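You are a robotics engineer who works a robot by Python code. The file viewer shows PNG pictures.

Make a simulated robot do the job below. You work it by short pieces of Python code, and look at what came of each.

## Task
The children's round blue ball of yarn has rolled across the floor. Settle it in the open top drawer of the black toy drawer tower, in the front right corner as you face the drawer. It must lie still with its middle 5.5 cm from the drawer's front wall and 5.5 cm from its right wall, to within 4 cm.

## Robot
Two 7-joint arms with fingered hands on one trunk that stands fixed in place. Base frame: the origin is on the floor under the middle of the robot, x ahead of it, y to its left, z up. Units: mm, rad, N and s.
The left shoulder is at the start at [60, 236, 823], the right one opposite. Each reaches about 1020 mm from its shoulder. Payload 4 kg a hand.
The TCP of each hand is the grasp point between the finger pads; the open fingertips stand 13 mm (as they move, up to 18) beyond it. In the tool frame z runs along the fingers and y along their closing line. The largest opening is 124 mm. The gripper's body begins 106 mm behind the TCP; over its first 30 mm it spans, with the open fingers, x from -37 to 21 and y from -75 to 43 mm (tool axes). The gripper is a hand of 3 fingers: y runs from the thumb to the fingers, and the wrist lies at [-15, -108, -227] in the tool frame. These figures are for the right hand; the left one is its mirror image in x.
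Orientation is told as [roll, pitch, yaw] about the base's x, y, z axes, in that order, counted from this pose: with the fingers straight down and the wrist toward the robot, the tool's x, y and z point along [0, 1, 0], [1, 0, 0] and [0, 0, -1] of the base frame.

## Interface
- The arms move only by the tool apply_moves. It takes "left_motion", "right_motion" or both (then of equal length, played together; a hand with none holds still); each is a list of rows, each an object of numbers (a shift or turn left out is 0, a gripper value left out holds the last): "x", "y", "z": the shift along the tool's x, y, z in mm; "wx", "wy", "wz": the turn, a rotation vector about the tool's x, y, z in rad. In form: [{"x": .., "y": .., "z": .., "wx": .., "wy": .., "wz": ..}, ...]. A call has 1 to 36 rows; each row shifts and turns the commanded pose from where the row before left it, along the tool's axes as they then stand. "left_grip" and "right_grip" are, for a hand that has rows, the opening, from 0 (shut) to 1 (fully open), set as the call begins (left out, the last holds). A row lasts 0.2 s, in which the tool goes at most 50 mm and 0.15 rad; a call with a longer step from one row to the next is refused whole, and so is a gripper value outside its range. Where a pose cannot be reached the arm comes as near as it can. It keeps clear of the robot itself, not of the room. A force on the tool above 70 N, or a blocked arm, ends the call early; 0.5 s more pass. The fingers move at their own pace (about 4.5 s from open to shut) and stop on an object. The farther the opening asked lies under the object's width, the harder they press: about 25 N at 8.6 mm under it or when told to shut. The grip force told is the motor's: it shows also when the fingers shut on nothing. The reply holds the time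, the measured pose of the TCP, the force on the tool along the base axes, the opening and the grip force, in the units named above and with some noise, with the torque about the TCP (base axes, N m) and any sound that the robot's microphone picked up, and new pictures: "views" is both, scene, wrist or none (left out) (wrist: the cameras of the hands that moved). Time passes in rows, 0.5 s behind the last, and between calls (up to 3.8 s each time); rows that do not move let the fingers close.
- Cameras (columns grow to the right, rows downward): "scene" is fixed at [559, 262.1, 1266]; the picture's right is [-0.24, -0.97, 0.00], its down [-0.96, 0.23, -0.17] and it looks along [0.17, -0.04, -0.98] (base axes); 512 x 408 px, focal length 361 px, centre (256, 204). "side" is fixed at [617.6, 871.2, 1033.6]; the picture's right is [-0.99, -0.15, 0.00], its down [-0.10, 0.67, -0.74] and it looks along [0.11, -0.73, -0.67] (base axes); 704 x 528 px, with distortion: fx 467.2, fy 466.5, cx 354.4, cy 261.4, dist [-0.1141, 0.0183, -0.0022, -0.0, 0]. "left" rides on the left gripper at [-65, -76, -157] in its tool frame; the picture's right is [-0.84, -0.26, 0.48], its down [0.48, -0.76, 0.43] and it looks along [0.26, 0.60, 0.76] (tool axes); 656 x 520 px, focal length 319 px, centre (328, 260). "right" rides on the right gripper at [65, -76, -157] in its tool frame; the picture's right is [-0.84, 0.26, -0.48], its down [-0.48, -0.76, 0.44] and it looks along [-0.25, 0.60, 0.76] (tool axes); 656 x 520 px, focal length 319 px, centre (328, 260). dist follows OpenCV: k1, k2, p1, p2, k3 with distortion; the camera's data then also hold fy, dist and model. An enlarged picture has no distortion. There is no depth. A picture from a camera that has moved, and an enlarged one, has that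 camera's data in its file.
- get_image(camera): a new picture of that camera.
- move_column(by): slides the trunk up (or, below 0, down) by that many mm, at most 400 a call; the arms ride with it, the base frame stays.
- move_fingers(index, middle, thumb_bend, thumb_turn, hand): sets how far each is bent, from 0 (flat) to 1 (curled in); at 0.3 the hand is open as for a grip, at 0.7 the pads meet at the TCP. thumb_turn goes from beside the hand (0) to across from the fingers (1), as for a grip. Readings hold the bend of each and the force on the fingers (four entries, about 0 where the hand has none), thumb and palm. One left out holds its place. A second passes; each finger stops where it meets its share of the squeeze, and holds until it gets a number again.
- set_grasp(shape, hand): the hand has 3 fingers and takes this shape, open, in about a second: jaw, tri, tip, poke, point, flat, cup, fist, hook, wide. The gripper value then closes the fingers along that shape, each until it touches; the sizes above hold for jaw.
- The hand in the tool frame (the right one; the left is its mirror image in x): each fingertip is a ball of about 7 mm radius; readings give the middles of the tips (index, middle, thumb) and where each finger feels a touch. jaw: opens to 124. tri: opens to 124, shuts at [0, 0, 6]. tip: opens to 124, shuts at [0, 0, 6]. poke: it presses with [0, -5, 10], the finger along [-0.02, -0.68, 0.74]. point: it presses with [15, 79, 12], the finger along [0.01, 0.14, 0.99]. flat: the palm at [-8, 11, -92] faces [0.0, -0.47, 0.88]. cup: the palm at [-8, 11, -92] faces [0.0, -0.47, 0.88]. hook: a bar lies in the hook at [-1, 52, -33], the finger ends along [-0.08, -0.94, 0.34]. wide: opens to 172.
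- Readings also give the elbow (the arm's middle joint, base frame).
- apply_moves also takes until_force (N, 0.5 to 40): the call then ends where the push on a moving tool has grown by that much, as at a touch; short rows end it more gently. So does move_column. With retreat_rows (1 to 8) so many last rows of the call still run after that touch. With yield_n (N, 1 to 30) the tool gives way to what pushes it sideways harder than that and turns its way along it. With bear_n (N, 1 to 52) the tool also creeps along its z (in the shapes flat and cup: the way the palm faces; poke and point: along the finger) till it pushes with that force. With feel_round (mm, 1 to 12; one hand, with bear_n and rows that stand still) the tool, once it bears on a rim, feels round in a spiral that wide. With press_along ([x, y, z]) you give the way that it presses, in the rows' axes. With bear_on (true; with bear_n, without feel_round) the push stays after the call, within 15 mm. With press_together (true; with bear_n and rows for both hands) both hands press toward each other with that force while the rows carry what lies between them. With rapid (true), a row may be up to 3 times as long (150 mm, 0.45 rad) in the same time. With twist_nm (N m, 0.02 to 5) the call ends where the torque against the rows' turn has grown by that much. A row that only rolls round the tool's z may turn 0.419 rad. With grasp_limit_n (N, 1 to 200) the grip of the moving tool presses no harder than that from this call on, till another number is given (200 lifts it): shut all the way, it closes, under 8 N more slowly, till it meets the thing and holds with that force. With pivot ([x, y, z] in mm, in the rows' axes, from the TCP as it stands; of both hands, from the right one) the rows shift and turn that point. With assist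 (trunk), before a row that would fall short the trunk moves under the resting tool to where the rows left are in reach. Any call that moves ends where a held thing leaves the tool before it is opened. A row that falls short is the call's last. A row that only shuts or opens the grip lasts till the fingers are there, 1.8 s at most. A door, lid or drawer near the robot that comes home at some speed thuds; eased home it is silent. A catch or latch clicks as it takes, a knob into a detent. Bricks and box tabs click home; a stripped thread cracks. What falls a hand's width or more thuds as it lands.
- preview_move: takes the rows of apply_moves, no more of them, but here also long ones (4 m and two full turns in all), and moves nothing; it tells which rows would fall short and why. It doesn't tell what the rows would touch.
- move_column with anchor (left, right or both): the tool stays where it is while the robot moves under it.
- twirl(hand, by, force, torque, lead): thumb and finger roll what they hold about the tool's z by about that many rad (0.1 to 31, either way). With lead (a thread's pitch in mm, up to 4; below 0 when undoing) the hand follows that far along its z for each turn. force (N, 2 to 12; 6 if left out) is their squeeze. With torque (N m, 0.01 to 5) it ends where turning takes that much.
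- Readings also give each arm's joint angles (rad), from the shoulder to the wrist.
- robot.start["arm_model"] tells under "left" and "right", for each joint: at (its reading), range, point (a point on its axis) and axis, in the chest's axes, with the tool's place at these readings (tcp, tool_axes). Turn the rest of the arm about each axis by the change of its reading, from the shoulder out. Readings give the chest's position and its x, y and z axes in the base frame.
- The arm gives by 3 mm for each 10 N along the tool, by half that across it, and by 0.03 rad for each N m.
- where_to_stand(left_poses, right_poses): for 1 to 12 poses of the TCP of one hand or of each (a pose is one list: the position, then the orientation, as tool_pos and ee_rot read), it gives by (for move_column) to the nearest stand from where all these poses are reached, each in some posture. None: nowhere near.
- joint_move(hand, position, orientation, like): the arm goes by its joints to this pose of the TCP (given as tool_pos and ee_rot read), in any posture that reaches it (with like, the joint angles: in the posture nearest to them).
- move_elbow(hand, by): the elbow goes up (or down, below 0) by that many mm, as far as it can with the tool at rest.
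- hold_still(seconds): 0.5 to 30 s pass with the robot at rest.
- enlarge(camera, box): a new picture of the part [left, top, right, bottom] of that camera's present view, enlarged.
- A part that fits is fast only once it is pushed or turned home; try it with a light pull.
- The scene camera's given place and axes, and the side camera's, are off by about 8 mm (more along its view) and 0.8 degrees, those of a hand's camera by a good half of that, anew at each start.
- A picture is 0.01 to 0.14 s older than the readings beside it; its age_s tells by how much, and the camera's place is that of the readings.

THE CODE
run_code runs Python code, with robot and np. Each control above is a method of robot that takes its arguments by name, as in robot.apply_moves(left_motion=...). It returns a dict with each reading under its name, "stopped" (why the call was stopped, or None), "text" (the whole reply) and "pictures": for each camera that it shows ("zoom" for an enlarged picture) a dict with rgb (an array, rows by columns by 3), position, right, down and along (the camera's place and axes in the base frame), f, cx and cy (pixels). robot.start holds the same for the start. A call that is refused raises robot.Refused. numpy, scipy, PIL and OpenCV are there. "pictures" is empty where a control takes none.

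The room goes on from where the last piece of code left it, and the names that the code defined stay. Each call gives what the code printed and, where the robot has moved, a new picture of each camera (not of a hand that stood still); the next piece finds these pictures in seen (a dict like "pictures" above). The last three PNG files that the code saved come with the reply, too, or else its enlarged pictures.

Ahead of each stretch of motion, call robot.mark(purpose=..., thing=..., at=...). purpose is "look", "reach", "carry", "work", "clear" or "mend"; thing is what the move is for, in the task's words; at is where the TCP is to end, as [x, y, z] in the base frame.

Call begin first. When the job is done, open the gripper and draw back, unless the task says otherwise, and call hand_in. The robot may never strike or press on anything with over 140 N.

Request:
begin()

```text
The code runs in /workdir/runs/start0.
clock: 0.0
left_tool_pos: [528.7, 489.8, 646.6]
left_ee_rot: [-0.002, 0.001, 0.001]
left_wrist_force: [-0.4, 0.7, 0.1]
left_torque: [0.02, 0.0, 0.0]
left_gripper_width: 123.5
left_grasp_force: 0.1
left_shape: jaw
left_bend: [0.3, 0.3, 0.3, 0.98]
left_finger forces: [0.1, 0.1, 0.1, 0.0, 0.0, 0.1]
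left_fingertips: [[-8.0, 69.0, 6.0], [8.7, 69.5, 4.6], [0.5, -68.9, 2.4]]
left_joint angles: [1.185, 0.318, 0.7, 2.098, -0.934, 0.12, 0.188]
left_elbow: [142.8, 484.4, 1122.7]
right_tool_pos: [742.0, -3.6, 703.0]
right_ee_rot: [-0.002, 0.002, 0.0]
right_wrist_force: [0.4, -0.2, 1.5]
right_torque: [-0.03, -0.02, 0.03]
right_gripper_width: 123.6
right_grasp_force: 0.0
right_shape: jaw
right_bend: [0.3, 0.3, 0.3, 0.98]
right_finger forces: [0.0, 0.1, 0.1, 0.1, 0.0, 0.1]
right_fingertips: [[7.8, 68.7, 5.5], [-8.7, 68.6, 5.4], [0.5, -68.8, 2.1]]
right_joint angles: [-0.845, 0.948, -0.723, 1.484, 0.01, 0.37, 0.384]
right_elbow: [304.7, -86.9, 1101.3]
trunk travel left (down, up): [-186.0, 404.0]
chest position: [1.8, 2.6, 822.4]
chest axes: [[1.0, -0.0002, -0.0019], [0.0002, 1.0, -0.0015], [0.0019, 0.0015, 1.0]]
at 0 s; pictures: scene, right, left, side
```

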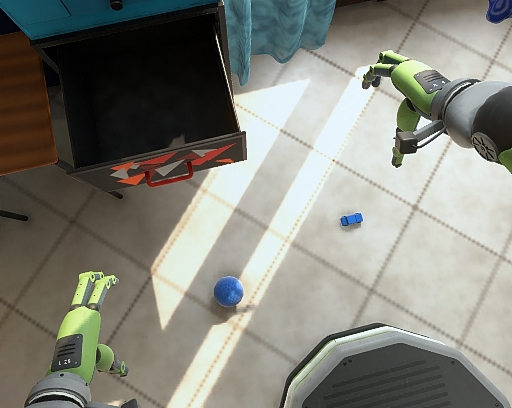

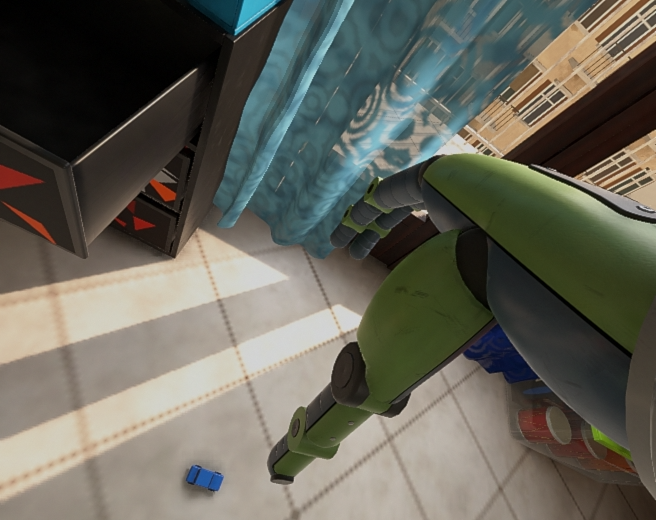

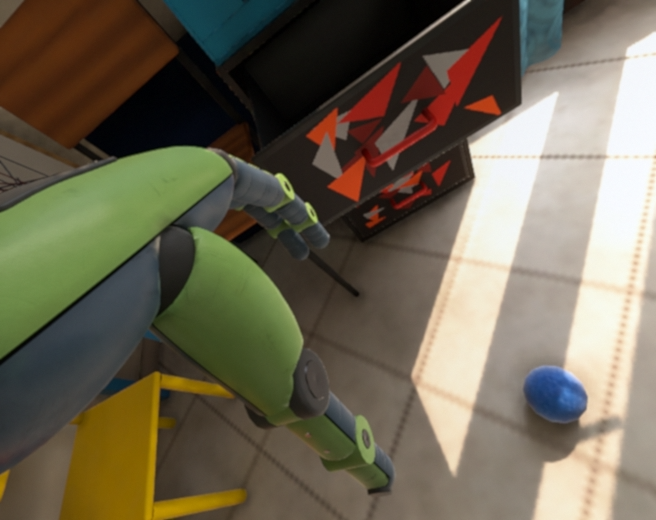

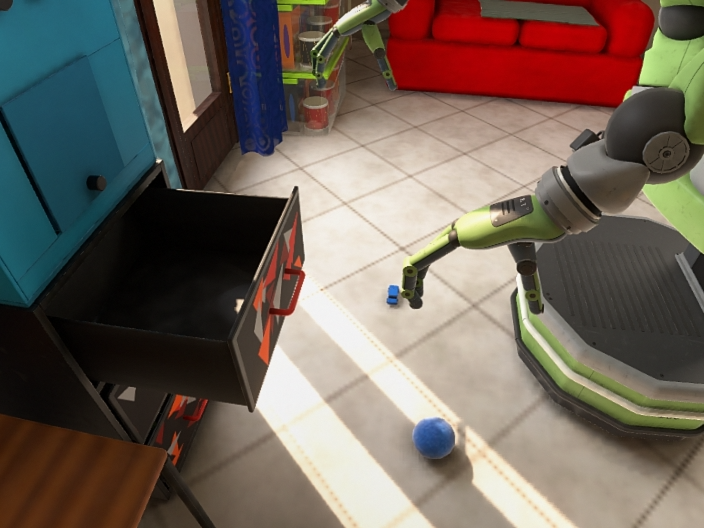

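```python
from PIL import Image
import cv2, json
S=robot.start
print(S.keys())
for k,p in S['pictures'].items():
    print(k,{a:(b if a!='rgb' else b.shape) for a,b in p.items()})
print(S['arm_model'])
for k in ['scene','side','left']:
    Image.fromarray(S['pictures'][k]['rgb']).resize((S['pictures'][k]['rgb'].shape[1]*2,S['pictures'][k]['rgb'].shape[0]*2),Image.LANCZOS).save(f'{k}0.png')
```

```text
dict_keys(['stopped', 'text', 'clock', 'left_tool_pos', 'left_ee_rot', 'left_wrist_force', 'left_torque', 'left_gripper_width', 'left_grasp_force', 'left_shape', 'left_bend', 'left_finger forces', 'left_fingertips', 'left_joint angles', 'left_elbow', 'right_tool_pos', 'right_ee_rot', 'right_wrist_force', 'right_torque', 'right_gripper_width', 'right_grasp_force', 'right_shape', 'right_bend', 'right_finger forces', 'right_fingertips', 'right_joint angles', 'right_elbow', 'trunk travel left (down, up)', 'chest position', 'chest axes', 'pictures', 'arm_model'])
scene {'position': array([ 559. ,  262.1, 1266. ]), 'right': array([-0.238 , -0.9713,  0.    ]), 'down': array([-0.9564,  0.2344, -0.1741]), 'along': array([ 0.1691, -0.0414, -0.9847]), 'f': 360.7, 'cx': 256.0, 'cy': 204.0, 'age_s': 0.106, 'rgb': (408, 512, 3)}
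right {'position': array([665.2,  60.9, 860. ]), 'right': array([ 0.2571, -0.8374,  0.4825]), 'down': array([-0.7606, -0.4833, -0.4334]), 'along': array([ 0.5962, -0.2556, -0.7611]), 'f': 318.8, 'cx': 328.0, 'cy': 260.0, 'age_s': 0.127, 'rgb': (520, 656, 3)}
left {'position': array([452.6, 425. , 804.3]), 'right': array([-0.2568, -0.8378, -0.4818]), 'down': array([-0.7605,  0.4828, -0.4342]), 'along': array([ 0.5963,  0.2549, -0.7612]), 'f': 318.8, 'cx': 328.0, 'cy': 260.0, 'age_s': 0.114, 'rgb': (520, 656, 3)}
side {'position': array([ 617.6,  871.2, 1033.6]), 'right': array([-0.9885, -0.1514,  0.    ]), 'down': array([-0.1019,  0.665 , -0.7399]), 'along': array([ 0.112 , -0.7314, -0.6727]), 'f': 467.2, 'cx': 354.4, 'cy': 261.4, 'fy': 466.5, 'dist': array([-0.1141,  0.0183, -0.0022, -0.    ,  0.    ]), 'model': 'radial', 'age_s': 0.126, 'rgb': (528, 704, 3)}
{'left': {'at': [1.18473, 0.318, 0.70023, 2.09823, -0.93393, 0.12113, 0.18832], 'range': [[-2.25147, 2.25147], [-1.46608, 2.05949], [-2.56563, 2.56563], [0.03491, 2.56563], [-2.86234, 2.86234], [-2.00713, 2.00713], [-3.00197, 3.00197]], 'point': [[58.7, 175.6, -161.0], [58.4, 234.4, 0.8], [72.3, 305.6, 95.5], [138.8, 484.3, 301.9], [242.5, 508.4, 236.0], [417.8, 503.0, 54.3], [460.1, 503.1, -1.5]], 'axis': [[-0.0018, 0.3415, 0.9399], [-0.9262, 0.3538, -0.1304], [-0.1162, -0.5967, -0.794], [-0.4771, 0.7347, -0.4823], [-0.6943, 0.0214, 0.7194], [0.1494, 0.9821, 0.1151], [-0.6041, -0.0014, 0.7969]], 'slides': [False, False, False, False, False, False, False], 'tcp': [526.1, 488.3, -172.1], 'tool_axes': [[0.0002, 1.0, 0.002], [1.0, -0.0002, 0.0029], [0.0029, 0.002, -1.0]]}, 'right': {'at': [-0.84422, 0.94702, -0.72257, 1.48266, 0.01117, 0.37088, 0.38415], 'range': [[-2.25147, 2.25147], [-1.46608, 2.05949], [-2.56563, 2.56563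], [0.03491, 2.56563], [-2.86234, 2.86234], [-2.00713, 2.00713], [-3.00197, 3.00197]], 'point': [[58.7, -177.5, -161.5], [58.4, -236.8, 0.1], [122.5, -192.8, 90.5], [303.1, -86.2, 277.7], [420.1, -55.9, 245.3], [630.0, -21.3, 109.0], [672.3, -21.2, 53.2]], 'axis': [[0.0018, 0.3443, -0.9389], [-0.7479, 0.6237, 0.2272], [0.5377, 0.3685, 0.7583], [-0.3037, 0.9237, -0.2336], [0.8308, 0.1367, -0.5395], [-0.2985, 0.9276, -0.2245], [0.6041, 0.0015, -0.7969]], 'slides': [False, False, False, False, False, False, False], 'tcp': [738.2, -5.8, -117.4], 'tool_axes': [[0.0003, 1.0, 0.002], [1.0, -0.0003, 0.0028], [0.0028, 0.002, -1.0]]}}
at 0 s; pictures: scene0.png, side0.png, left0.png
```

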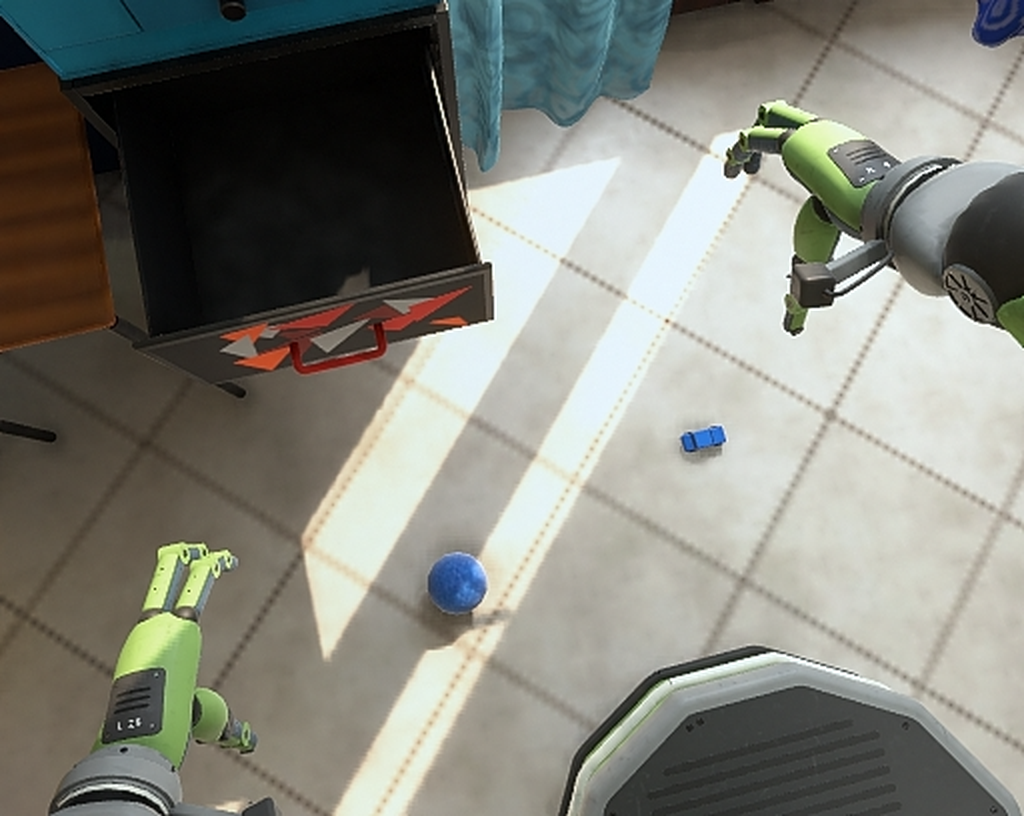

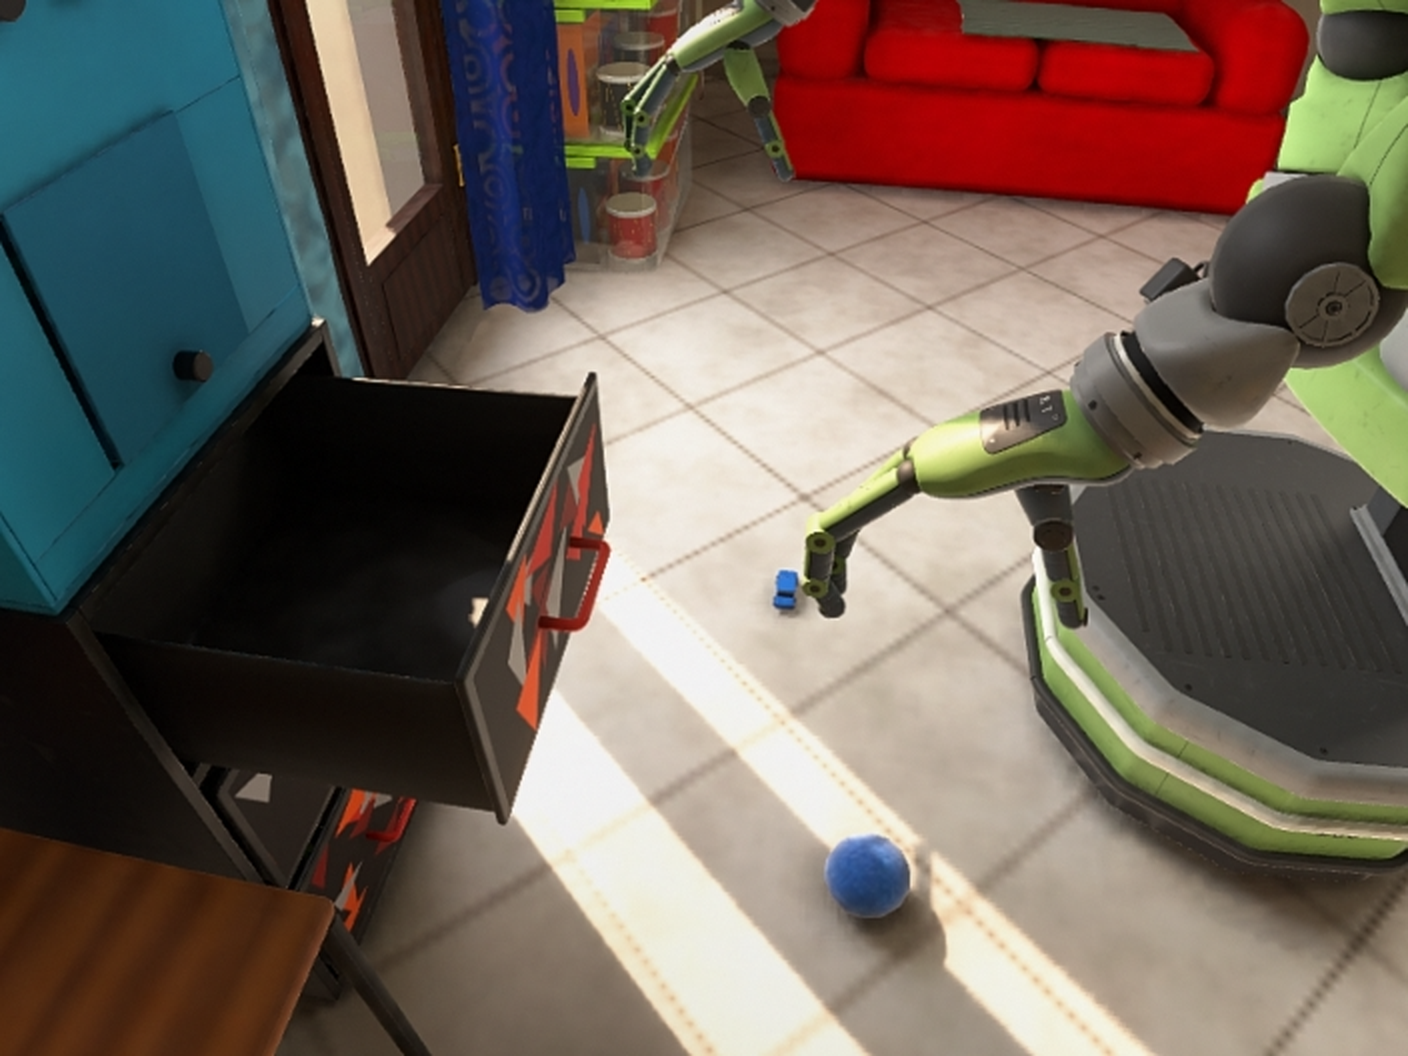

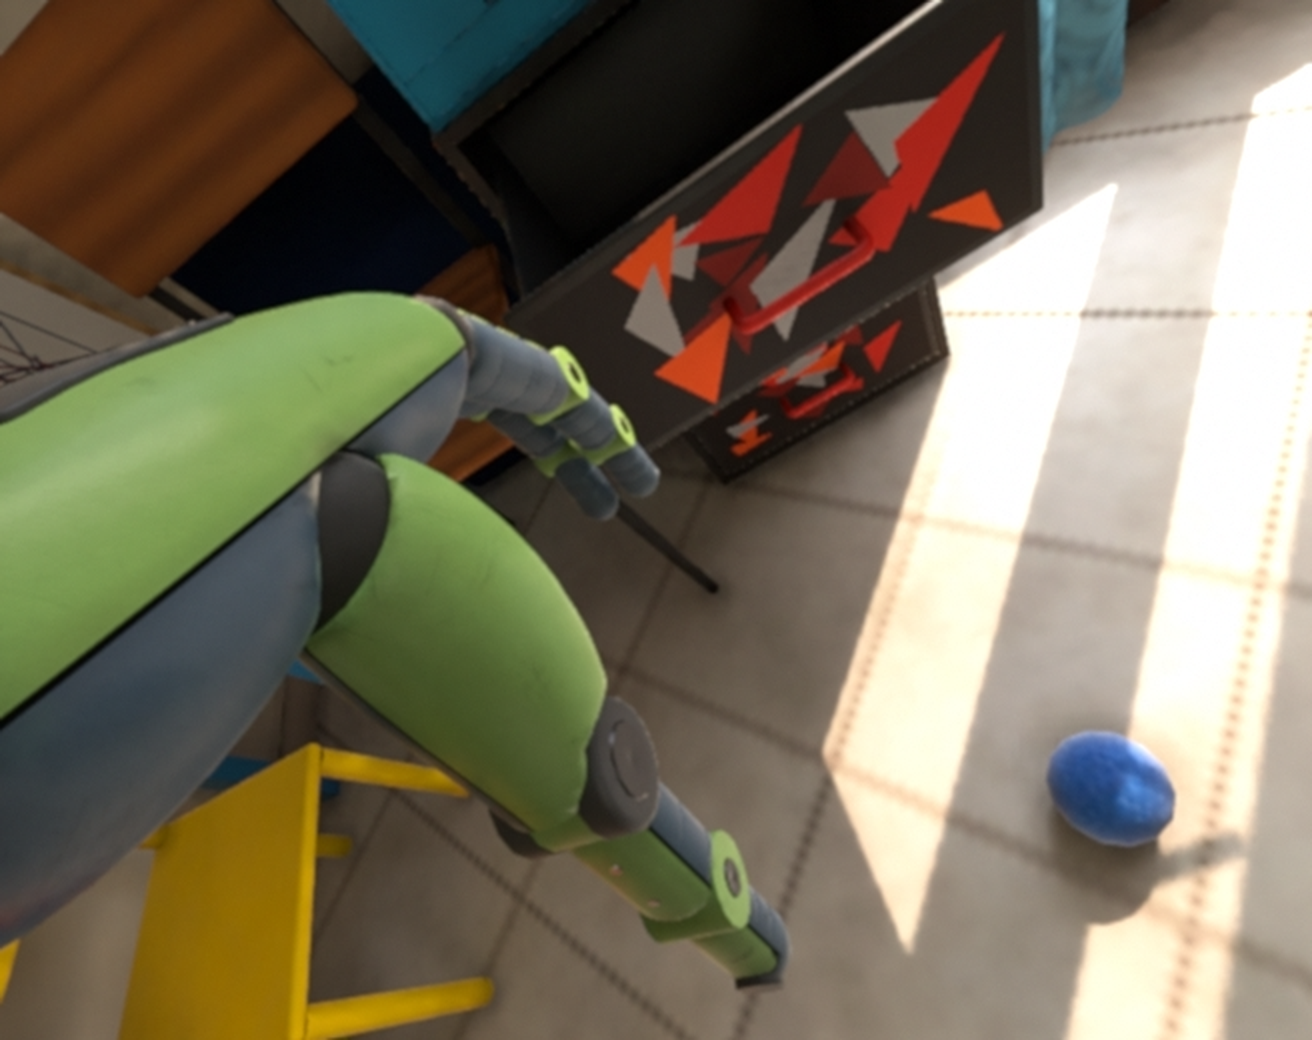

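```python
Z={}
def zoom(name,cam,box,gamma=1.0):
    r=robot.enlarge(camera=cam,box=box)
    p=r['pictures']['zoom']; Z[name]=p
    im=(255*(p['rgb']/255.)**gamma).astype(np.uint8)
    Image.fromarray(im).save(name+'.png')
    print(name,{a:(b if a!='rgb' else b.shape) for a,b in p.items()})
    return p
zoom('b_scene','scene',[188,252,268,332])
zoom('b_side','side',[383,388,483,488])
zoom('b_left','left',[500,340,610,450])
```

```text
b_scene {'position': array([ 559. ,  262.1, 1266. ]), 'right': array([-0.238 , -0.9713,  0.    ]), 'down': array([-0.9564,  0.2344, -0.1741]), 'along': array([ 0.1691, -0.0414, -0.9847]), 'f': 1839.6, 'cx': 398.8, 'cy': -244.8, 'age_s': 0.106, 'rgb': (408, 512, 3)}
b_side {'position': array([ 617.6,  871.2, 1033.6]), 'right': array([-0.9885, -0.1514,  0.    ]), 'down': array([-0.1019,  0.665 , -0.7399]), 'along': array([ 0.112 , -0.7314, -0.6727]), 'f': 2265.6, 'cx': -42.7, 'cy': -621.9, 'age_s': 0.126, 'rgb': (525, 704, 3)}
b_left {'position': array([452.6, 425. , 804.3]), 'right': array([-0.2568, -0.8378, -0.4818]), 'down': array([-0.7605,  0.4828, -0.4342]), 'along': array([ 0.5963,  0.2549, -0.7612]), 'f': 1507.3, 'cx': -745.1, 'cy': -378.2, 'age_s': 0.114, 'rgb': (520, 656, 3)}
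at 0 s; pictures: b_scene.png, b_side.png, b_left.png
```

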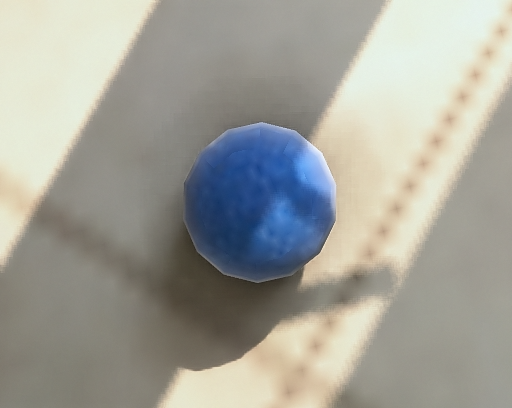

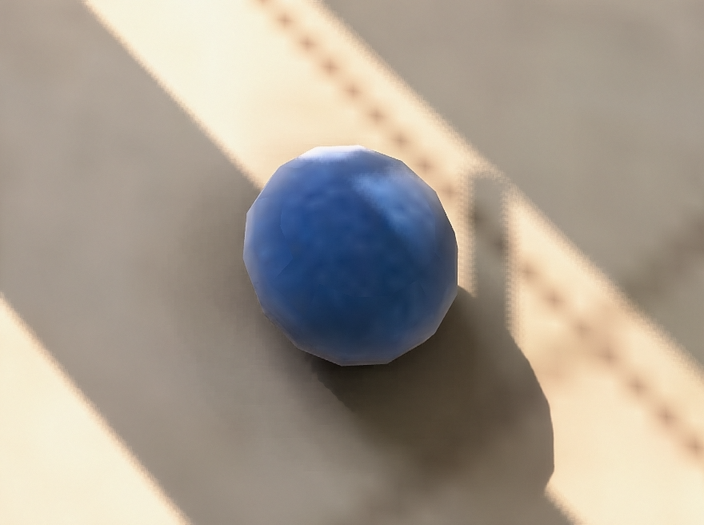

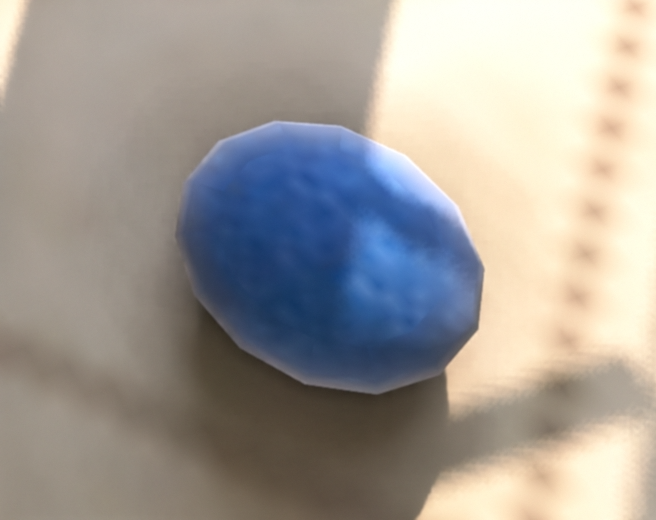

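```python
zoom('d_scene','scene',[20,0,270,200],0.6)
zoom('d_side','side',[10,140,350,430],0.6)
zoom('d_right','right',[0,0,300,280],0.6)
```

```text
d_scene {'position': array([ 559. ,  262.1, 1266. ]), 'right': array([-0.238 , -0.9713,  0.    ]), 'down': array([-0.9564,  0.2344, -0.1741]), 'along': array([ 0.1691, -0.0414, -0.9847]), 'f': 735.8, 'cx': 482.4, 'cy': 416.2, 'age_s': 0.106, 'rgb': (408, 512, 3)}
d_side {'position': array([ 617.6,  871.2, 1033.6]), 'right': array([-0.9885, -0.1514,  0.    ]), 'down': array([-0.1019,  0.665 , -0.7399]), 'along': array([ 0.112 , -0.7314, -0.6727]), 'f': 779.3, 'cx': 668.3, 'cy': 216.7, 'age_s': 0.126, 'rgb': (525, 704, 3)}
d_right {'position': array([665.2,  60.9, 860. ]), 'right': array([ 0.2571, -0.8374,  0.4825]), 'down': array([-0.7606, -0.4833, -0.4334]), 'along': array([ 0.5962, -0.2556, -0.7611]), 'f': 592.1, 'cx': 609.1, 'cy': 482.9, 'age_s': 0.127, 'rgb': (520, 656, 3)}
at 0 s; pictures: d_scene.png, d_side.png, d_right.png
```

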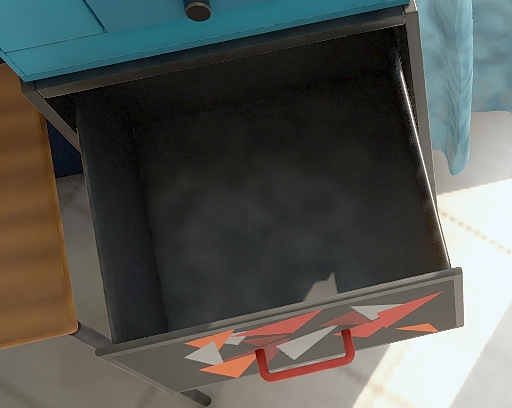

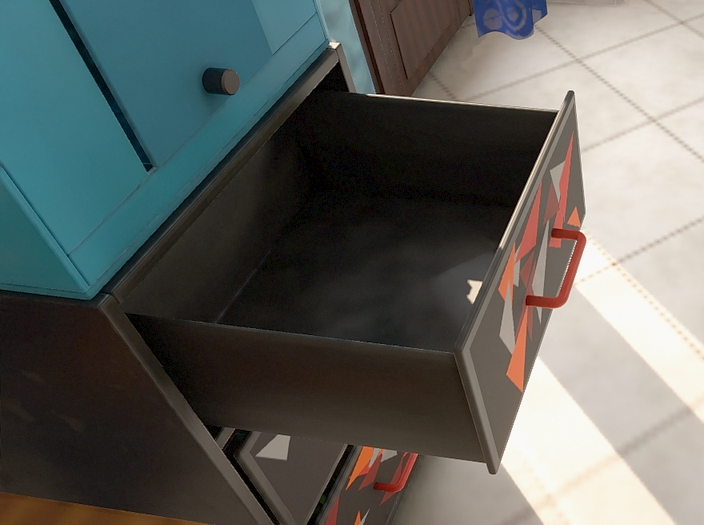

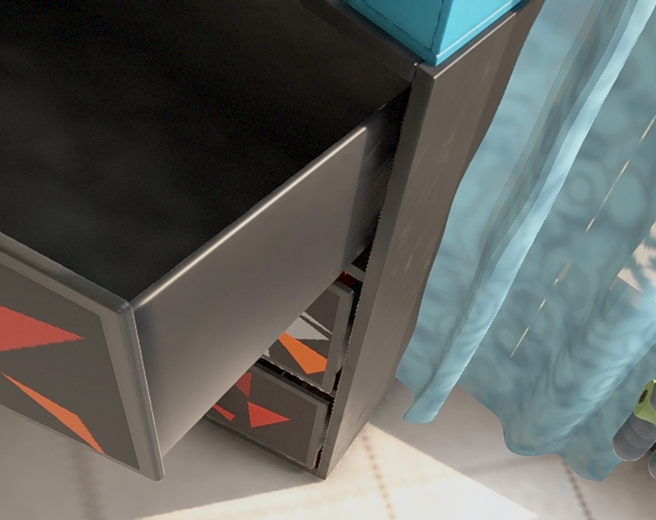

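```python
def ray(p,u,v):
    if 'dist' in p and p.get('dist') is not None:
        K=np.array([[p['f'],0,p['cx']],[0,p.get('fy',p['f']),p['cy']],[0,0,1]])
        x,y=cv2.undistortPoints(np.array([[[u,v]]],float),K,np.array(p['dist']))[0,0]
    else:
        x=(u-p['cx'])/p['f']; y=(v-p['cy'])/p['f']
    d=np.array(p['along'])+x*np.array(p['right'])+y*np.array(p['down'])
    return np.array(p['position'],float),d/np.linalg.norm(d)
def tri(rs):
    A=np.zeros((3,3));b=np.zeros(3)
    for o,d in rs:
        M=np.eye(3)-np.outer(d,d);A+=M;b+=M@o
    x=np.linalg.solve(A,b)
    return x.round(1),[round(float(np.linalg.norm(np.cross(x-o,d))),1) for o,d in rs]
def proj(p,X):
    d=np.array(X)-p['position']
    z=d@p['along'];x=d@p['right']/z;y=d@p['down']/z
    if p.get('dist') is not None:
        k1,k2,p1,p2,k3=p['dist'];r2=x*x+y*y
        s=1+k1*r2+k2*r2**2+k3*r2**3
        x,y=x*s+2*p1*x*y+p2*(r2+2*x*x),y*s+p1*(r2+2*y*y)+2*p2*x*y
    return np.array([p['cx']+p['f']*x,p['cy']+p.get('fy',p['f'])*y])
def atz(r,z):
    o,d=r;return (o+d*(z-o[2])/d[2]).round(1)
def ballfit(p,pts):
    D=np.array([ray(p,u,v)[1] for u,v in pts])
    n=np.linalg.lstsq(D,np.ones(len(D)),rcond=None)[0]
    c=1/np.linalg.norm(n);return (np.array(p['position'],float),n*c),np.arccos(c)
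def ballcont(p,thr=12):
    im=cv2.GaussianBlur(p['rgb'],(3,3),0).astype(int)
    m=((im[...,2]-im[...,0])>thr).astype(np.uint8)
    cs,_=cv2.findContours(m,cv2.RETR_EXTERNAL,cv2.CHAIN_APPROX_NONE)
    c=max(cs,key=cv2.contourArea)
    return c[:,0,:]+0.5
B={}
for k in ['b_scene','b_side','b_left']:
    B[k]=ballfit(Z[k],ballcont(Z[k],3))
c,e=tri([B[k][0] for k in B]);print(c,e)
for k in B:
    r,a=B[k]
    print(k,np.linalg.norm(c-r[0])*np.sin(a),atz(r,50))
import itertools
for a,b in itertools.combinations(B,2): print(a,b,tri([B[a][0],B[b][0]]))
P=S['pictures']
sc,si,ri=Z['d_scene'],Z['d_side'],Z['d_right']
print('front top right',tri([ray(sc,461,269),ray(si,571,91),ray(ri,126,307)]))
print('front bot right',tri([ray(sc,463,326),ray(si,585,215),ray(ri,158,480),ray(P['left'],521,104)]))
print('front top left',tri([ray(sc,96,351),ray(si,460,351)]))
print('front bot left',tri([ray(sc,172,393),ray(si,496,473)]))
print('right wall front top',tri([ray(sc,447,268),ray(si,557,112),ray(ri,135,304)]))
print('cab top right',tri([ray(sc,412,10),ray(si,335,44),ray(ri,427,68)]))
print('cab top left',tri([ray(sc,22,85),ray(si,103,296)]))
print('red tip',tri([ray(sc,441,292),ray(si,573,133),ray(ri,83,338),ray(P['left'],502,16.5)]))
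```

```text
[510.8 357.4  57.5] [10.1, 7.1, 12.1]
b_scene 48.58097313260807 [506.2 367.2  50. ]
b_side 45.89624977929671 [516.5 357.3  50. ]
b_left 47.194429794391915 [509.5 344.5  50. ]
b_scene b_side (array([512.4, 365.4,  64.7]), [5.6, 5.6])
b_scene b_left (array([506.3, 356.8, 142.8]), [4.5, 4.5])
b_side b_left (array([512.5, 340.8,  17.9]), [0.7, 0.7])
front top right (array([822.3, 214.7, 589.4]), [4.8, 2.9, 5.4])
front bot right (array([817.7, 213.8, 423.4]), [9.7, 4.0, 5.6, 8.9])
front top left (array([811.8, 564.8, 609.3]), [3.6, 3.6])
front bot left (array([808.8, 564. , 446.6]), [0.9, 0.9])
right wall front top (array([836.4, 225.5, 569. ]), [6.7, 3.1, 7.4])
cab top right (array([1081.9,  200.5,  616.7]), [5.4, 5.3, 4.6])
cab top left (array([1063.8,  575.8,  639.3]), [10.0, 10.0])
red tip (array([815.9, 233.7, 557.6]), [9.0, 5.0, 5.2, 9.6])
at 0 s; pictures: none, as the robot has not moved
```

```python
zoom('hl_side','side',[385,170,585,320])
zoom('hl_scene','scene',[40,262,170,392])
zoom('hl_left','left',[200,150,460,510])
```

```text
hl_side {'position': array([ 617.6,  871.2, 1033.6]), 'right': array([-0.9885, -0.1514,  0.    ]), 'down': array([-0.1019,  0.665 , -0.7399]), 'along': array([ 0.112 , -0.7314, -0.6727]), 'f': 1580.8, 'cx': -102.8, 'cy': 318.7, 'age_s': 0.126, 'rgb': (525, 704, 3)}
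hl_scene {'position': array([ 559. ,  262.1, 1266. ]), 'right': array([-0.238 , -0.9713,  0.    ]), 'down': array([-0.9564,  0.2344, -0.1741]), 'along': array([ 0.1691, -0.0414, -0.9847]), 'f': 1132.1, 'cx': 729.9, 'cy': -182.0, 'age_s': 0.106, 'rgb': (408, 512, 3)}
hl_left {'position': array([452.6, 425. , 804.3]), 'right': array([-0.2568, -0.8378, -0.4818]), 'down': array([-0.7605,  0.4828, -0.4342]), 'along': array([ 0.5963,  0.2549, -0.7612]), 'f': 460.5, 'cx': 325.1, 'cy': 158.9, 'age_s': 0.114, 'rgb': (520, 656, 3)}
at 0 s; pictures: hl_side.png, hl_scene.png, hl_left.png
```

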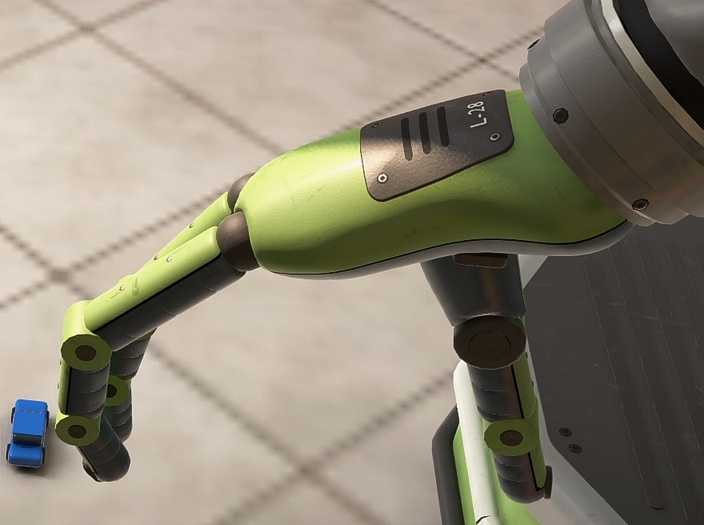

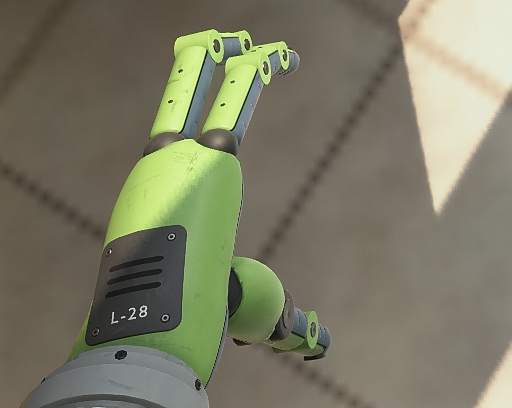

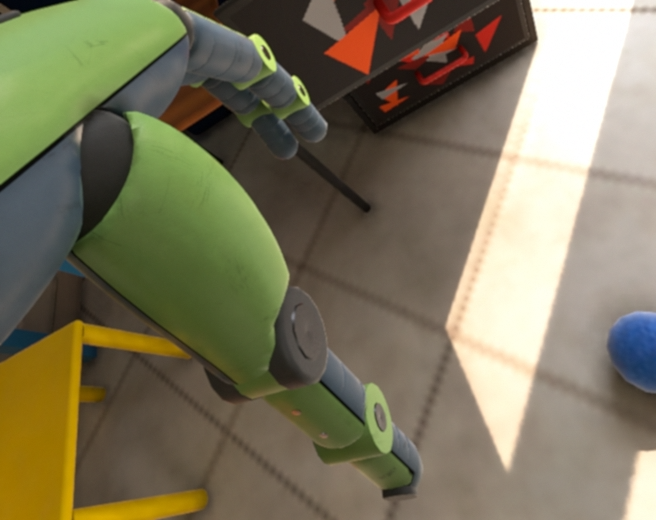

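```python
zoom('hr_side','side',[295,5,415,100])
zoom('hr_scene','scene',[340,42,460,174])
zoom('hr_right','right',[200,150,460,510])
```

```text
hr_side {'position': array([ 617.6,  871.2, 1033.6]), 'right': array([-0.9885, -0.1514,  0.    ]), 'down': array([-0.1019,  0.665 , -0.7399]), 'along': array([ 0.112 , -0.7314, -0.6727]), 'f': 2402.6, 'cx': 348.9, 'cy': 1365.4, 'age_s': 0.126, 'rgb': (525, 704, 3)}
hr_scene {'position': array([ 559. ,  262.1, 1266. ]), 'right': array([-0.238 , -0.9713,  0.    ]), 'down': array([-0.9564,  0.2344, -0.1741]), 'along': array([ 0.1691, -0.0414, -0.9847]), 'f': 1114.9, 'cx': -189.1, 'cy': 500.7, 'age_s': 0.106, 'rgb': (408, 512, 3)}
hr_right {'position': array([665.2,  60.9, 860. ]), 'right': array([ 0.2571, -0.8374,  0.4825]), 'down': array([-0.7606, -0.4833, -0.4334]), 'along': array([ 0.5962, -0.2556, -0.7611]), 'f': 460.5, 'cx': 325.1, 'cy': 158.9, 'age_s': 0.127, 'rgb': (520, 656, 3)}
at 0 s; pictures: hr_side.png, hr_scene.png, hr_right.png
```

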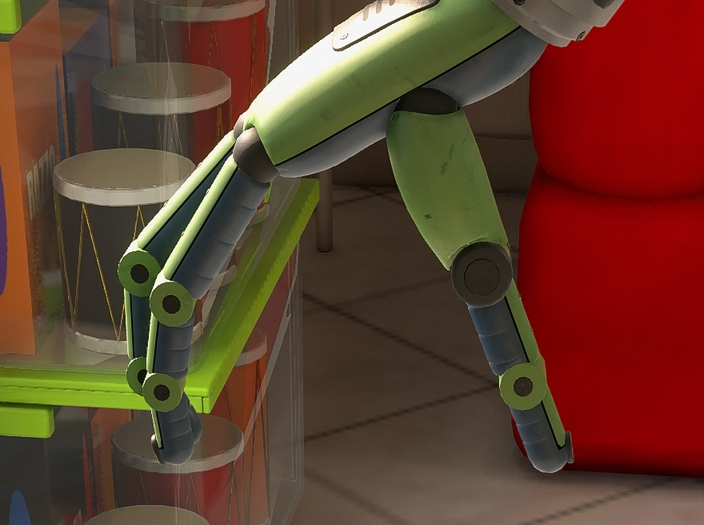

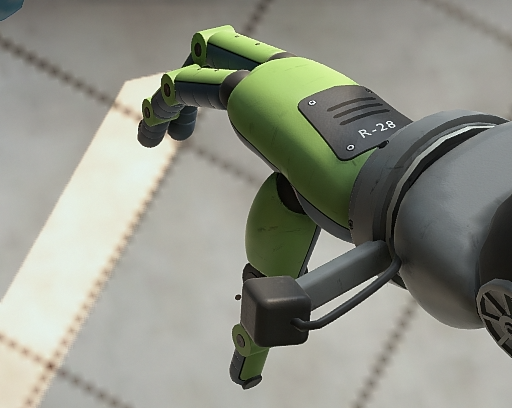

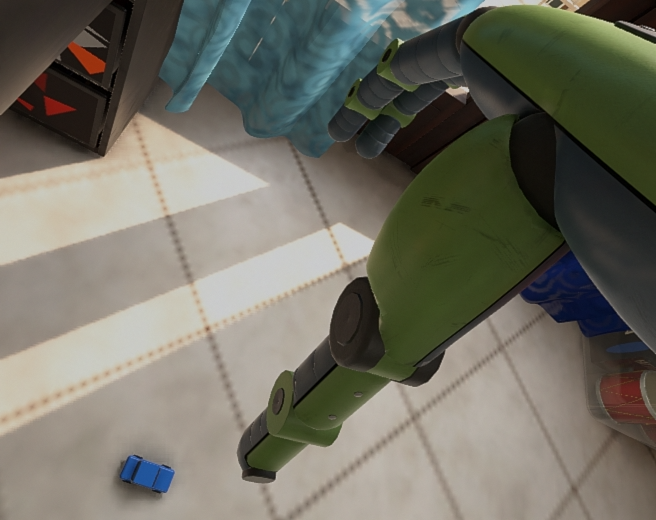

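```python
from scipy.spatial.transform import Rotation as Rot
from scipy.optimize import least_squares
R0=np.array([[0,1,0],[1,0,0],[0,0,-1.]]).T
def Rof(rpy): return Rot.from_euler('xyz',rpy).as_matrix()@R0
def tips(r,h): return [np.array(r[h+'_tool_pos'])+Rof(r[h+'_ee_rot'])@np.array(t) for t in r[h+'_fingertips']]
V=dict(Z); V.update(P)
cam_of=lambda k:k.split('_')[-1]
tl,tr=tips(S,'left'),tips(S,'right')
def bpx(k): 
    (o,d),a=B[k]; return tuple(proj(Z[k],o+1000*d))
pts={
'li':(tl[0],{'hl_left':(313,127),'hl_scene':(288,61)}),
'lm':(tl[1],{'hl_left':(284,145),'hl_side':(109,461)}),
'lt':(tl[2],{'hl_left':(402,472),'hl_side':(523,481),'hl_scene':(318,343)}),
'ri':(tr[0],{'hr_side':(176,446),'hr_scene':(151,134),'hr_right':(341,128)}),
'rm':(tr[1],{'hr_scene':(181,127),'hr_right':(369,145)}),
'rt':(tr[2],{'hr_side':(548,453),'hr_scene':(243,372),'hr_right':(257,458)}),
'A':('floor',{'scene':(310.5,78.5),'left':(558,92),'hr_right':(269,185)}),
'B':('floor',{'hl_scene':(437,214),'hl_left':(508,471)}),
'C':('floor',{'hl_scene':(398,22),'hl_left':(446,327)}),
'T2':('floor',{'scene':(288,240.5),'side':(322.5,290),'right':(89,462),'left':(630,288)}),
'T3':('floor',{'scene':(334.5,160),'hr_right':(208,331)}),
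'T4':('floor',{'scene':(415.5,207.5),'hl_side':(58,275)}),
'car':(None,{'scene':(351.5,219),'hl_side':(28,432),'hr_right':(147,473)}),
'leg':(None,{'hl_left':(366,207),'d_scene':(206,401)}),
'ball':(None,{k:bpx(k) for k in B}),
'ftr':(None,{'d_scene':(461,269),'d_side':(571,91),'d_right':(126,307)}),
'fbr':(None,{'d_scene':(463,326),'d_side':(585,215),'d_right':(158,480),'left':(521,104)}),
'ftl':(None,{'d_scene':(96,351),'d_side':(460,351)}),
'fbl':(None,{'d_scene':(172,393),'d_side':(496,473)}),
'rwf':(None,{'d_scene':(447,268),'d_side':(557,112),'d_right':(135,304)}),
'ctr':(None,{'d_scene':(412,10),'d_side':(335,44),'d_right':(427,68)}),
'ctl':(None,{'d_scene':(22,85),'d_side':(101,303)}),
'cbr':('floor',{'hr_right':(103,156),'hl_left':(538,39)}),
'redtip':(None,{'d_scene':(441,292),'d_side':(573,133),'d_right':(83,338),'left':(502,16.5)}),
'otip':(None,{'d_scene':(238,377),'d_side':(522,393),'hl_left':(366,74)}),
'otip2':(None,{'d_scene':(438,331),'d_right':(103,454),'left':(501.5,115)}),
'scr1':(None,{'hl_side':(382,178),'hl_scene':(110,254)}),
'scr2':(None,{'hl_side':(494,137),'hl_scene':(96,333)}),
}
cams=['scene','side','left','right']
def corr(p,c):
    q=dict(p); Rm=Rot.from_rotvec(c[3:]).as_matrix()
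    A=np.array([p['right'],p['down'],p['along']]).T
    A2=A@Rm
    q['position']=np.array(p['position'])+A@c[:3]
    q['right'],q['down'],q['along']=A2.T
    return q
def bundle(pts,verbose=True):
    names=list(pts)
    X0=[tri([ray(V[k],*uv) for k,uv in pts[n][1].items()])[0] if len(pts[n][1])>1 else pts[n][0] for n in names]
    def res(x,show=False):
        C={c:x[6*i:6*i+6] for i,c in enumerate(cams)}
        X=x[24:].reshape(-1,3); out=[]
        for c in cams:
            s=1 if c in('scene','side') else .55
            out+=list(C[c][:3]/(np.array([5,5,9])*s))+list(C[c][3:]/(0.009*s))
        Q={k:corr(V[k],C[cam_of(k)]) for k in V}
        for n,Xi in zip(names,X):
            pr,ob=pts[n]
            if isinstance(pr,str): out.append(Xi[2]/0.5)
            elif pr is not None: out+=list((Xi-pr)/1.0)
            es=[]
            for k,uv in ob.items():
                e=(proj(Q[k],Xi)-uv)/(1.0 if k in P else 2.0); out+=list(e); es.append((k,e.round(1).tolist()))
            if show: print(n,Xi.round(1),es)
        return np.array(out)
    sol=least_squares(res,np.r_[np.zeros(24),np.ravel(X0)],loss='soft_l1',x_scale='jac')
    res(sol.x,verbose)
    return {c:sol.x[6*i:6*i+6] for i,c in enumerate(cams)},dict(zip(names,sol.x[24:].reshape(-1,3)))
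C,X=bundle(pts)
for c in C: print(c,C[c][:3].round(1),np.degrees(C[c][3:]).round(2))
for k in B: print(k,np.linalg.norm(X['ball']-corr(Z[k],C[cam_of(k)])['position'])*np.sin(B[k][1]))
```

```text
li [598.4 481.7 640.9] [('hl_left', [0.7, 0.4]), ('hl_scene', [-0.4, 0.3])]
lm [598.4 498.9 641.8] [('hl_left', [0.1, -0.2]), ('hl_side', [0.2, -0.1])]
lt [459.1 489.6 644. ] [('hl_left', [-0.3, -0.1]), ('hl_side', [0.1, -0.1]), ('hl_scene', [-0.3, -0.3])]
ri [810.8   4.2 697.8] [('hr_side', [-0.1, 0.3]), ('hr_scene', [-0.1, 0.2]), ('hr_right', [0.3, 0.2])]
rm [810.9 -12.5 697.7] [('hr_scene', [-0.3, 0.4]), ('hr_right', [0.1, 0.1])]
rt [672.5  -2.8 700.6] [('hr_side', [0.4, -0.2]), ('hr_scene', [0.2, -0.1]), ('hr_right', [0.1, -0.6])]
A [1192.7 -121.7   -0. ] [('scene', [-0.2, 0.8]), ('left', [-0.2, -1.1]), ('hr_right', [-0.1, 0.2])]
B [439.6 589.8   0. ] [('hl_scene', [0.1, 0.0]), ('hl_left', [-0.2, -0.0])]
C [645.1 591.8   0. ] [('hl_scene', [0.2, -0.1]), ('hl_left', [-0.3, 0.2])]
T2 [632.9 112.2   0. ] [('scene', [-0.2, -1.6]), ('side', [67.2, 68.0]), ('right', [0.2, -13.6]), ('left', [1.2, 0.5])]
T3 [ 866.7 -123.4    0. ] [('scene', [0.0, 0.4]), ('hr_right', [0.2, -0.3])]
T4 [ 633.6 -352.9   -0. ] [('scene', [-0.6, 0.0]), ('hl_side', [0.1, -0.5])]
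car [ 646.2 -120.7    6.9] [('scene', [0.1, 0.2]), ('hl_side', [-0.7, -0.0]), ('hr_right', [-0.2, 0.7])]
leg [914.1 644.1   7.4] [('hl_left', [0.0, -0.0]), ('d_scene', [-0.0, 0.0])]
ball [510.5 347.6  33. ] [('b_scene', [0.4, 0.2]), ('b_side', [-0.2, -0.2]), ('b_left', [-0.2, 0.2])]
ftr [818.8 208.1 594.8] [('d_scene', [0.6, -0.5]), ('d_side', [-0.2, 0.2]), ('d_right', [-0.2, 0.0])]
fbr [817.1 209.6 422.9] [('d_scene', [0.1, -0.6]), ('d_side', [-0.5, -0.2]), ('d_right', [-0.3, 0.3]), ('left', [0.1, 0.1])]
ftl [817.8 551.  595.1] [('d_scene', [0.1, 0.6]), ('d_side', [-0.4, -0.1])]
fbl [816.2 550.8 424.7] [('d_scene', [-0.1, -0.3]), ('d_side', [0.2, 0.1])]
rwf [834.3 218.2 574.2] [('d_scene', [0.8, -2.2]), ('d_side', [-0.6, 0.0]), ('d_right', [-0.6, 0.4])]
ctr [1075.2  196.6  620.5] [('d_scene', [-0.4, -0.3]), ('d_side', [1.3, 1.0]), ('d_right', [0.5, -0.3])]
ctl [1076.5  566.9  622.6] [('d_scene', [0.3, 0.8]), ('d_side', [-0.5, -0.3])]
cbr [1073.3  192.     0. ] [('hr_right', [0.0, 0.2]), ('hl_left', [-0.2, -0.1])]
redtip [814.7 229.4 558. ] [('d_scene', [0.8, -0.7]), ('d_side', [-0.2, -0.4]), ('d_right', [-0.3, 0.1]), ('left', [-0.1, 0.2])]
otip [814.3 473.4 433.8] [('d_scene', [-0.5, -0.2]), ('d_side', [0.2, 0.2]), ('hl_left', [0.5, -0.2])]
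otip2 [814.2 240.2 429.5] [('d_scene', [-0.0, 0.2]), ('d_right', [0.0, 0.8]), ('left', [-0.8, -0.4])]
scr1 [534.9 510.7 779.9] [('hl_side', [0.1, 0.0]), ('hl_scene', [-0.0, -0.1])]
scr2 [509.1 510.9 796.6] [('hl_side', [-0.2, -0.0]), ('hl_scene', [0.0, 0.3])]
scene [ 0.5 -4.8 17.4] [ 0.06  0.79 -0.14]
side [  0.3  -4.7 -12.5] [0.05 0.19 0.22]
left [-1.3  2.1  4.9] [-0.07  0.03  0.13]
right [-1.   2.3 -0.6] [ 0.1  -0.09 -0.37]
b_scene 48.89726873314549
b_side 47.52200198944142
b_left 48.537423900299075
at 0 s; pictures: none, as the robot has not moved
```

```python
pts.pop('T2')
C,X=bundle(pts,False)
for c in C: print(c,C[c][:3].round(1),np.degrees(C[c][3:]).round(2))
print({k:v.round(1).tolist() for k,v in X.items()})
p2={k:((None if isinstance(v[0],str) else v[0]),v[1]) for k,v in pts.items()}
C2,X2=bundle(p2,False)
for c in C2: print(c,C2[c][:3].round(1),np.degrees(C2[c][3:]).round(2))
print({k:v.round(1).tolist() for k,v in X2.items()})
for k in B:
    q=corr(Z[k],C[cam_of(k)]); print(k,atz(ray(q,*bpx(k)),48))
zoom('c_side','side',[200,170,320,330],0.5)
zoom('c_scene','scene',[170,90,260,170],0.5)
zoom('c_right','right',[10,100,150,270],0.5)
```

```text
scene [ 0.9 -5.  17.6] [ 0.04  0.75 -0.13]
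side [  0.6  -4.2 -11.7] [0.1  0.17 0.23]
left [-1.   2.1  5.1] [-0.05 -0.03  0.13]
right [-0.7  1.8 -1.1] [ 0.   -0.19 -0.38]
{'li': [598.5, 481.7, 640.9], 'lm': [598.4, 498.8, 641.8], 'lt': [459.3, 489.6, 643.9], 'ri': [810.8, 4.3, 697.9], 'rm': [810.9, -12.4, 697.7], 'rt': [672.4, -2.9, 700.6], 'A': [1192.2, -120.6, -0.0], 'B': [439.9, 590.3, 0.0], 'C': [645.3, 592.4, 0.0], 'T3': [865.6, -122.7, 0.0], 'T4': [633.9, -353.3, -0.0], 'car': [645.7, -119.3, 9.6], 'leg': [913.5, 643.9, 9.7], 'ball': [511.0, 348.2, 35.6], 'ftr': [818.5, 208.4, 595.3], 'fbr': [816.6, 210.1, 423.5], 'ftl': [817.5, 550.9, 595.3], 'fbl': [815.9, 550.7, 425.4], 'rwf': [833.9, 218.5, 574.6], 'ctr': [1074.7, 196.7, 620.6], 'ctl': [1075.9, 566.8, 622.9], 'cbr': [1072.5, 192.9, 0.0], 'redtip': [814.4, 229.8, 558.3], 'otip': [814.0, 473.4, 434.5], 'otip2': [813.7, 240.7, 430.2], 'scr1': [534.9, 510.8, 779.7], 'scr2': [509.1, 511.0, 796.4]}
scene [ 0.6 -4.9 17.3] [ 0.05  0.77 -0.13]
side [  0.6  -5.  -12.5] [0.03 0.17 0.25]
left [-0.9  2.   5.1] [-0.09 -0.05  0.14]
right [-0.8  1.7 -1.2] [-0.01 -0.14 -0.39]
{'li': [598.4, 481.8, 640.9], 'lm': [598.4, 498.8, 641.8], 'lt': [459.2, 489.6, 644.0], 'ri': [810.8, 4.3, 697.8], 'rm': [810.9, -12.4, 697.8], 'rt': [672.4, -2.9, 700.5], 'A': [1200.0, -125.9, -12.0], 'B': [439.8, 590.0, 1.8], 'C': [644.6, 591.2, 4.9], 'T3': [864.9, -122.3, 3.4], 'T4': [634.0, -357.8, -6.2], 'car': [645.8, -120.3, 7.0], 'leg': [914.1, 644.6, 7.6], 'ball': [510.8, 348.4, 33.7], 'ftr': [818.6, 208.4, 595.1], 'fbr': [816.8, 210.1, 422.9], 'ftl': [817.8, 551.0, 595.4], 'fbl': [816.2, 550.9, 425.0], 'rwf': [834.0, 218.5, 574.4], 'ctr': [1075.1, 196.7, 620.4], 'ctl': [1076.4, 566.9, 623.0], 'cbr': [1072.7, 192.8, -0.5], 'redtip': [814.6, 229.8, 557.9], 'otip': [814.3, 473.6, 434.0], 'otip2':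 [813.9, 240.7, 429.5], 'scr1': [534.9, 510.9, 780.0], 'scr2': [509.1, 511.1, 796.8]}
b_scene [511.5 347.5  48. ]
b_side [512.2 354.7  48. ]
b_left [510.1 349.4  48. ]
c_side {'position': array([ 617.6,  871.2, 1033.6]), 'right': array([-0.9885, -0.1514,  0.    ]), 'down': array([-0.1019,  0.665 , -0.7399]), 'along': array([ 0.112 , -0.7314, -0.6727]), 'f': 1506.6, 'cx': 660.5, 'cy': 299.3, 'age_s': 0.126, 'rgb': (525, 704, 3)}
c_scene {'position': array([ 559. ,  262.1, 1266. ]), 'right': array([-0.238 , -0.9713,  0.    ]), 'down': array([-0.9564,  0.2344, -0.1741]), 'along': array([ 0.1691, -0.0414, -0.9847]), 'f': 1839.6, 'cx': 465.1, 'cy': 581.4, 'age_s': 0.106, 'rgb': (408, 512, 3)}
c_right {'position': array([665.2,  60.9, 860. ]), 'right': array([ 0.2571, -0.8374,  0.4825]), 'down': array([-0.7606, -0.4833, -0.4334]), 'along': array([ 0.5962, -0.2556, -0.7611]), 'f': 975.3, 'cx': 1003.3, 'cy': 489.4, 'age_s': 0.127, 'rgb': (520, 656, 3)}
at 0 s; pictures: c_side.png, c_scene.png, c_right.png
```

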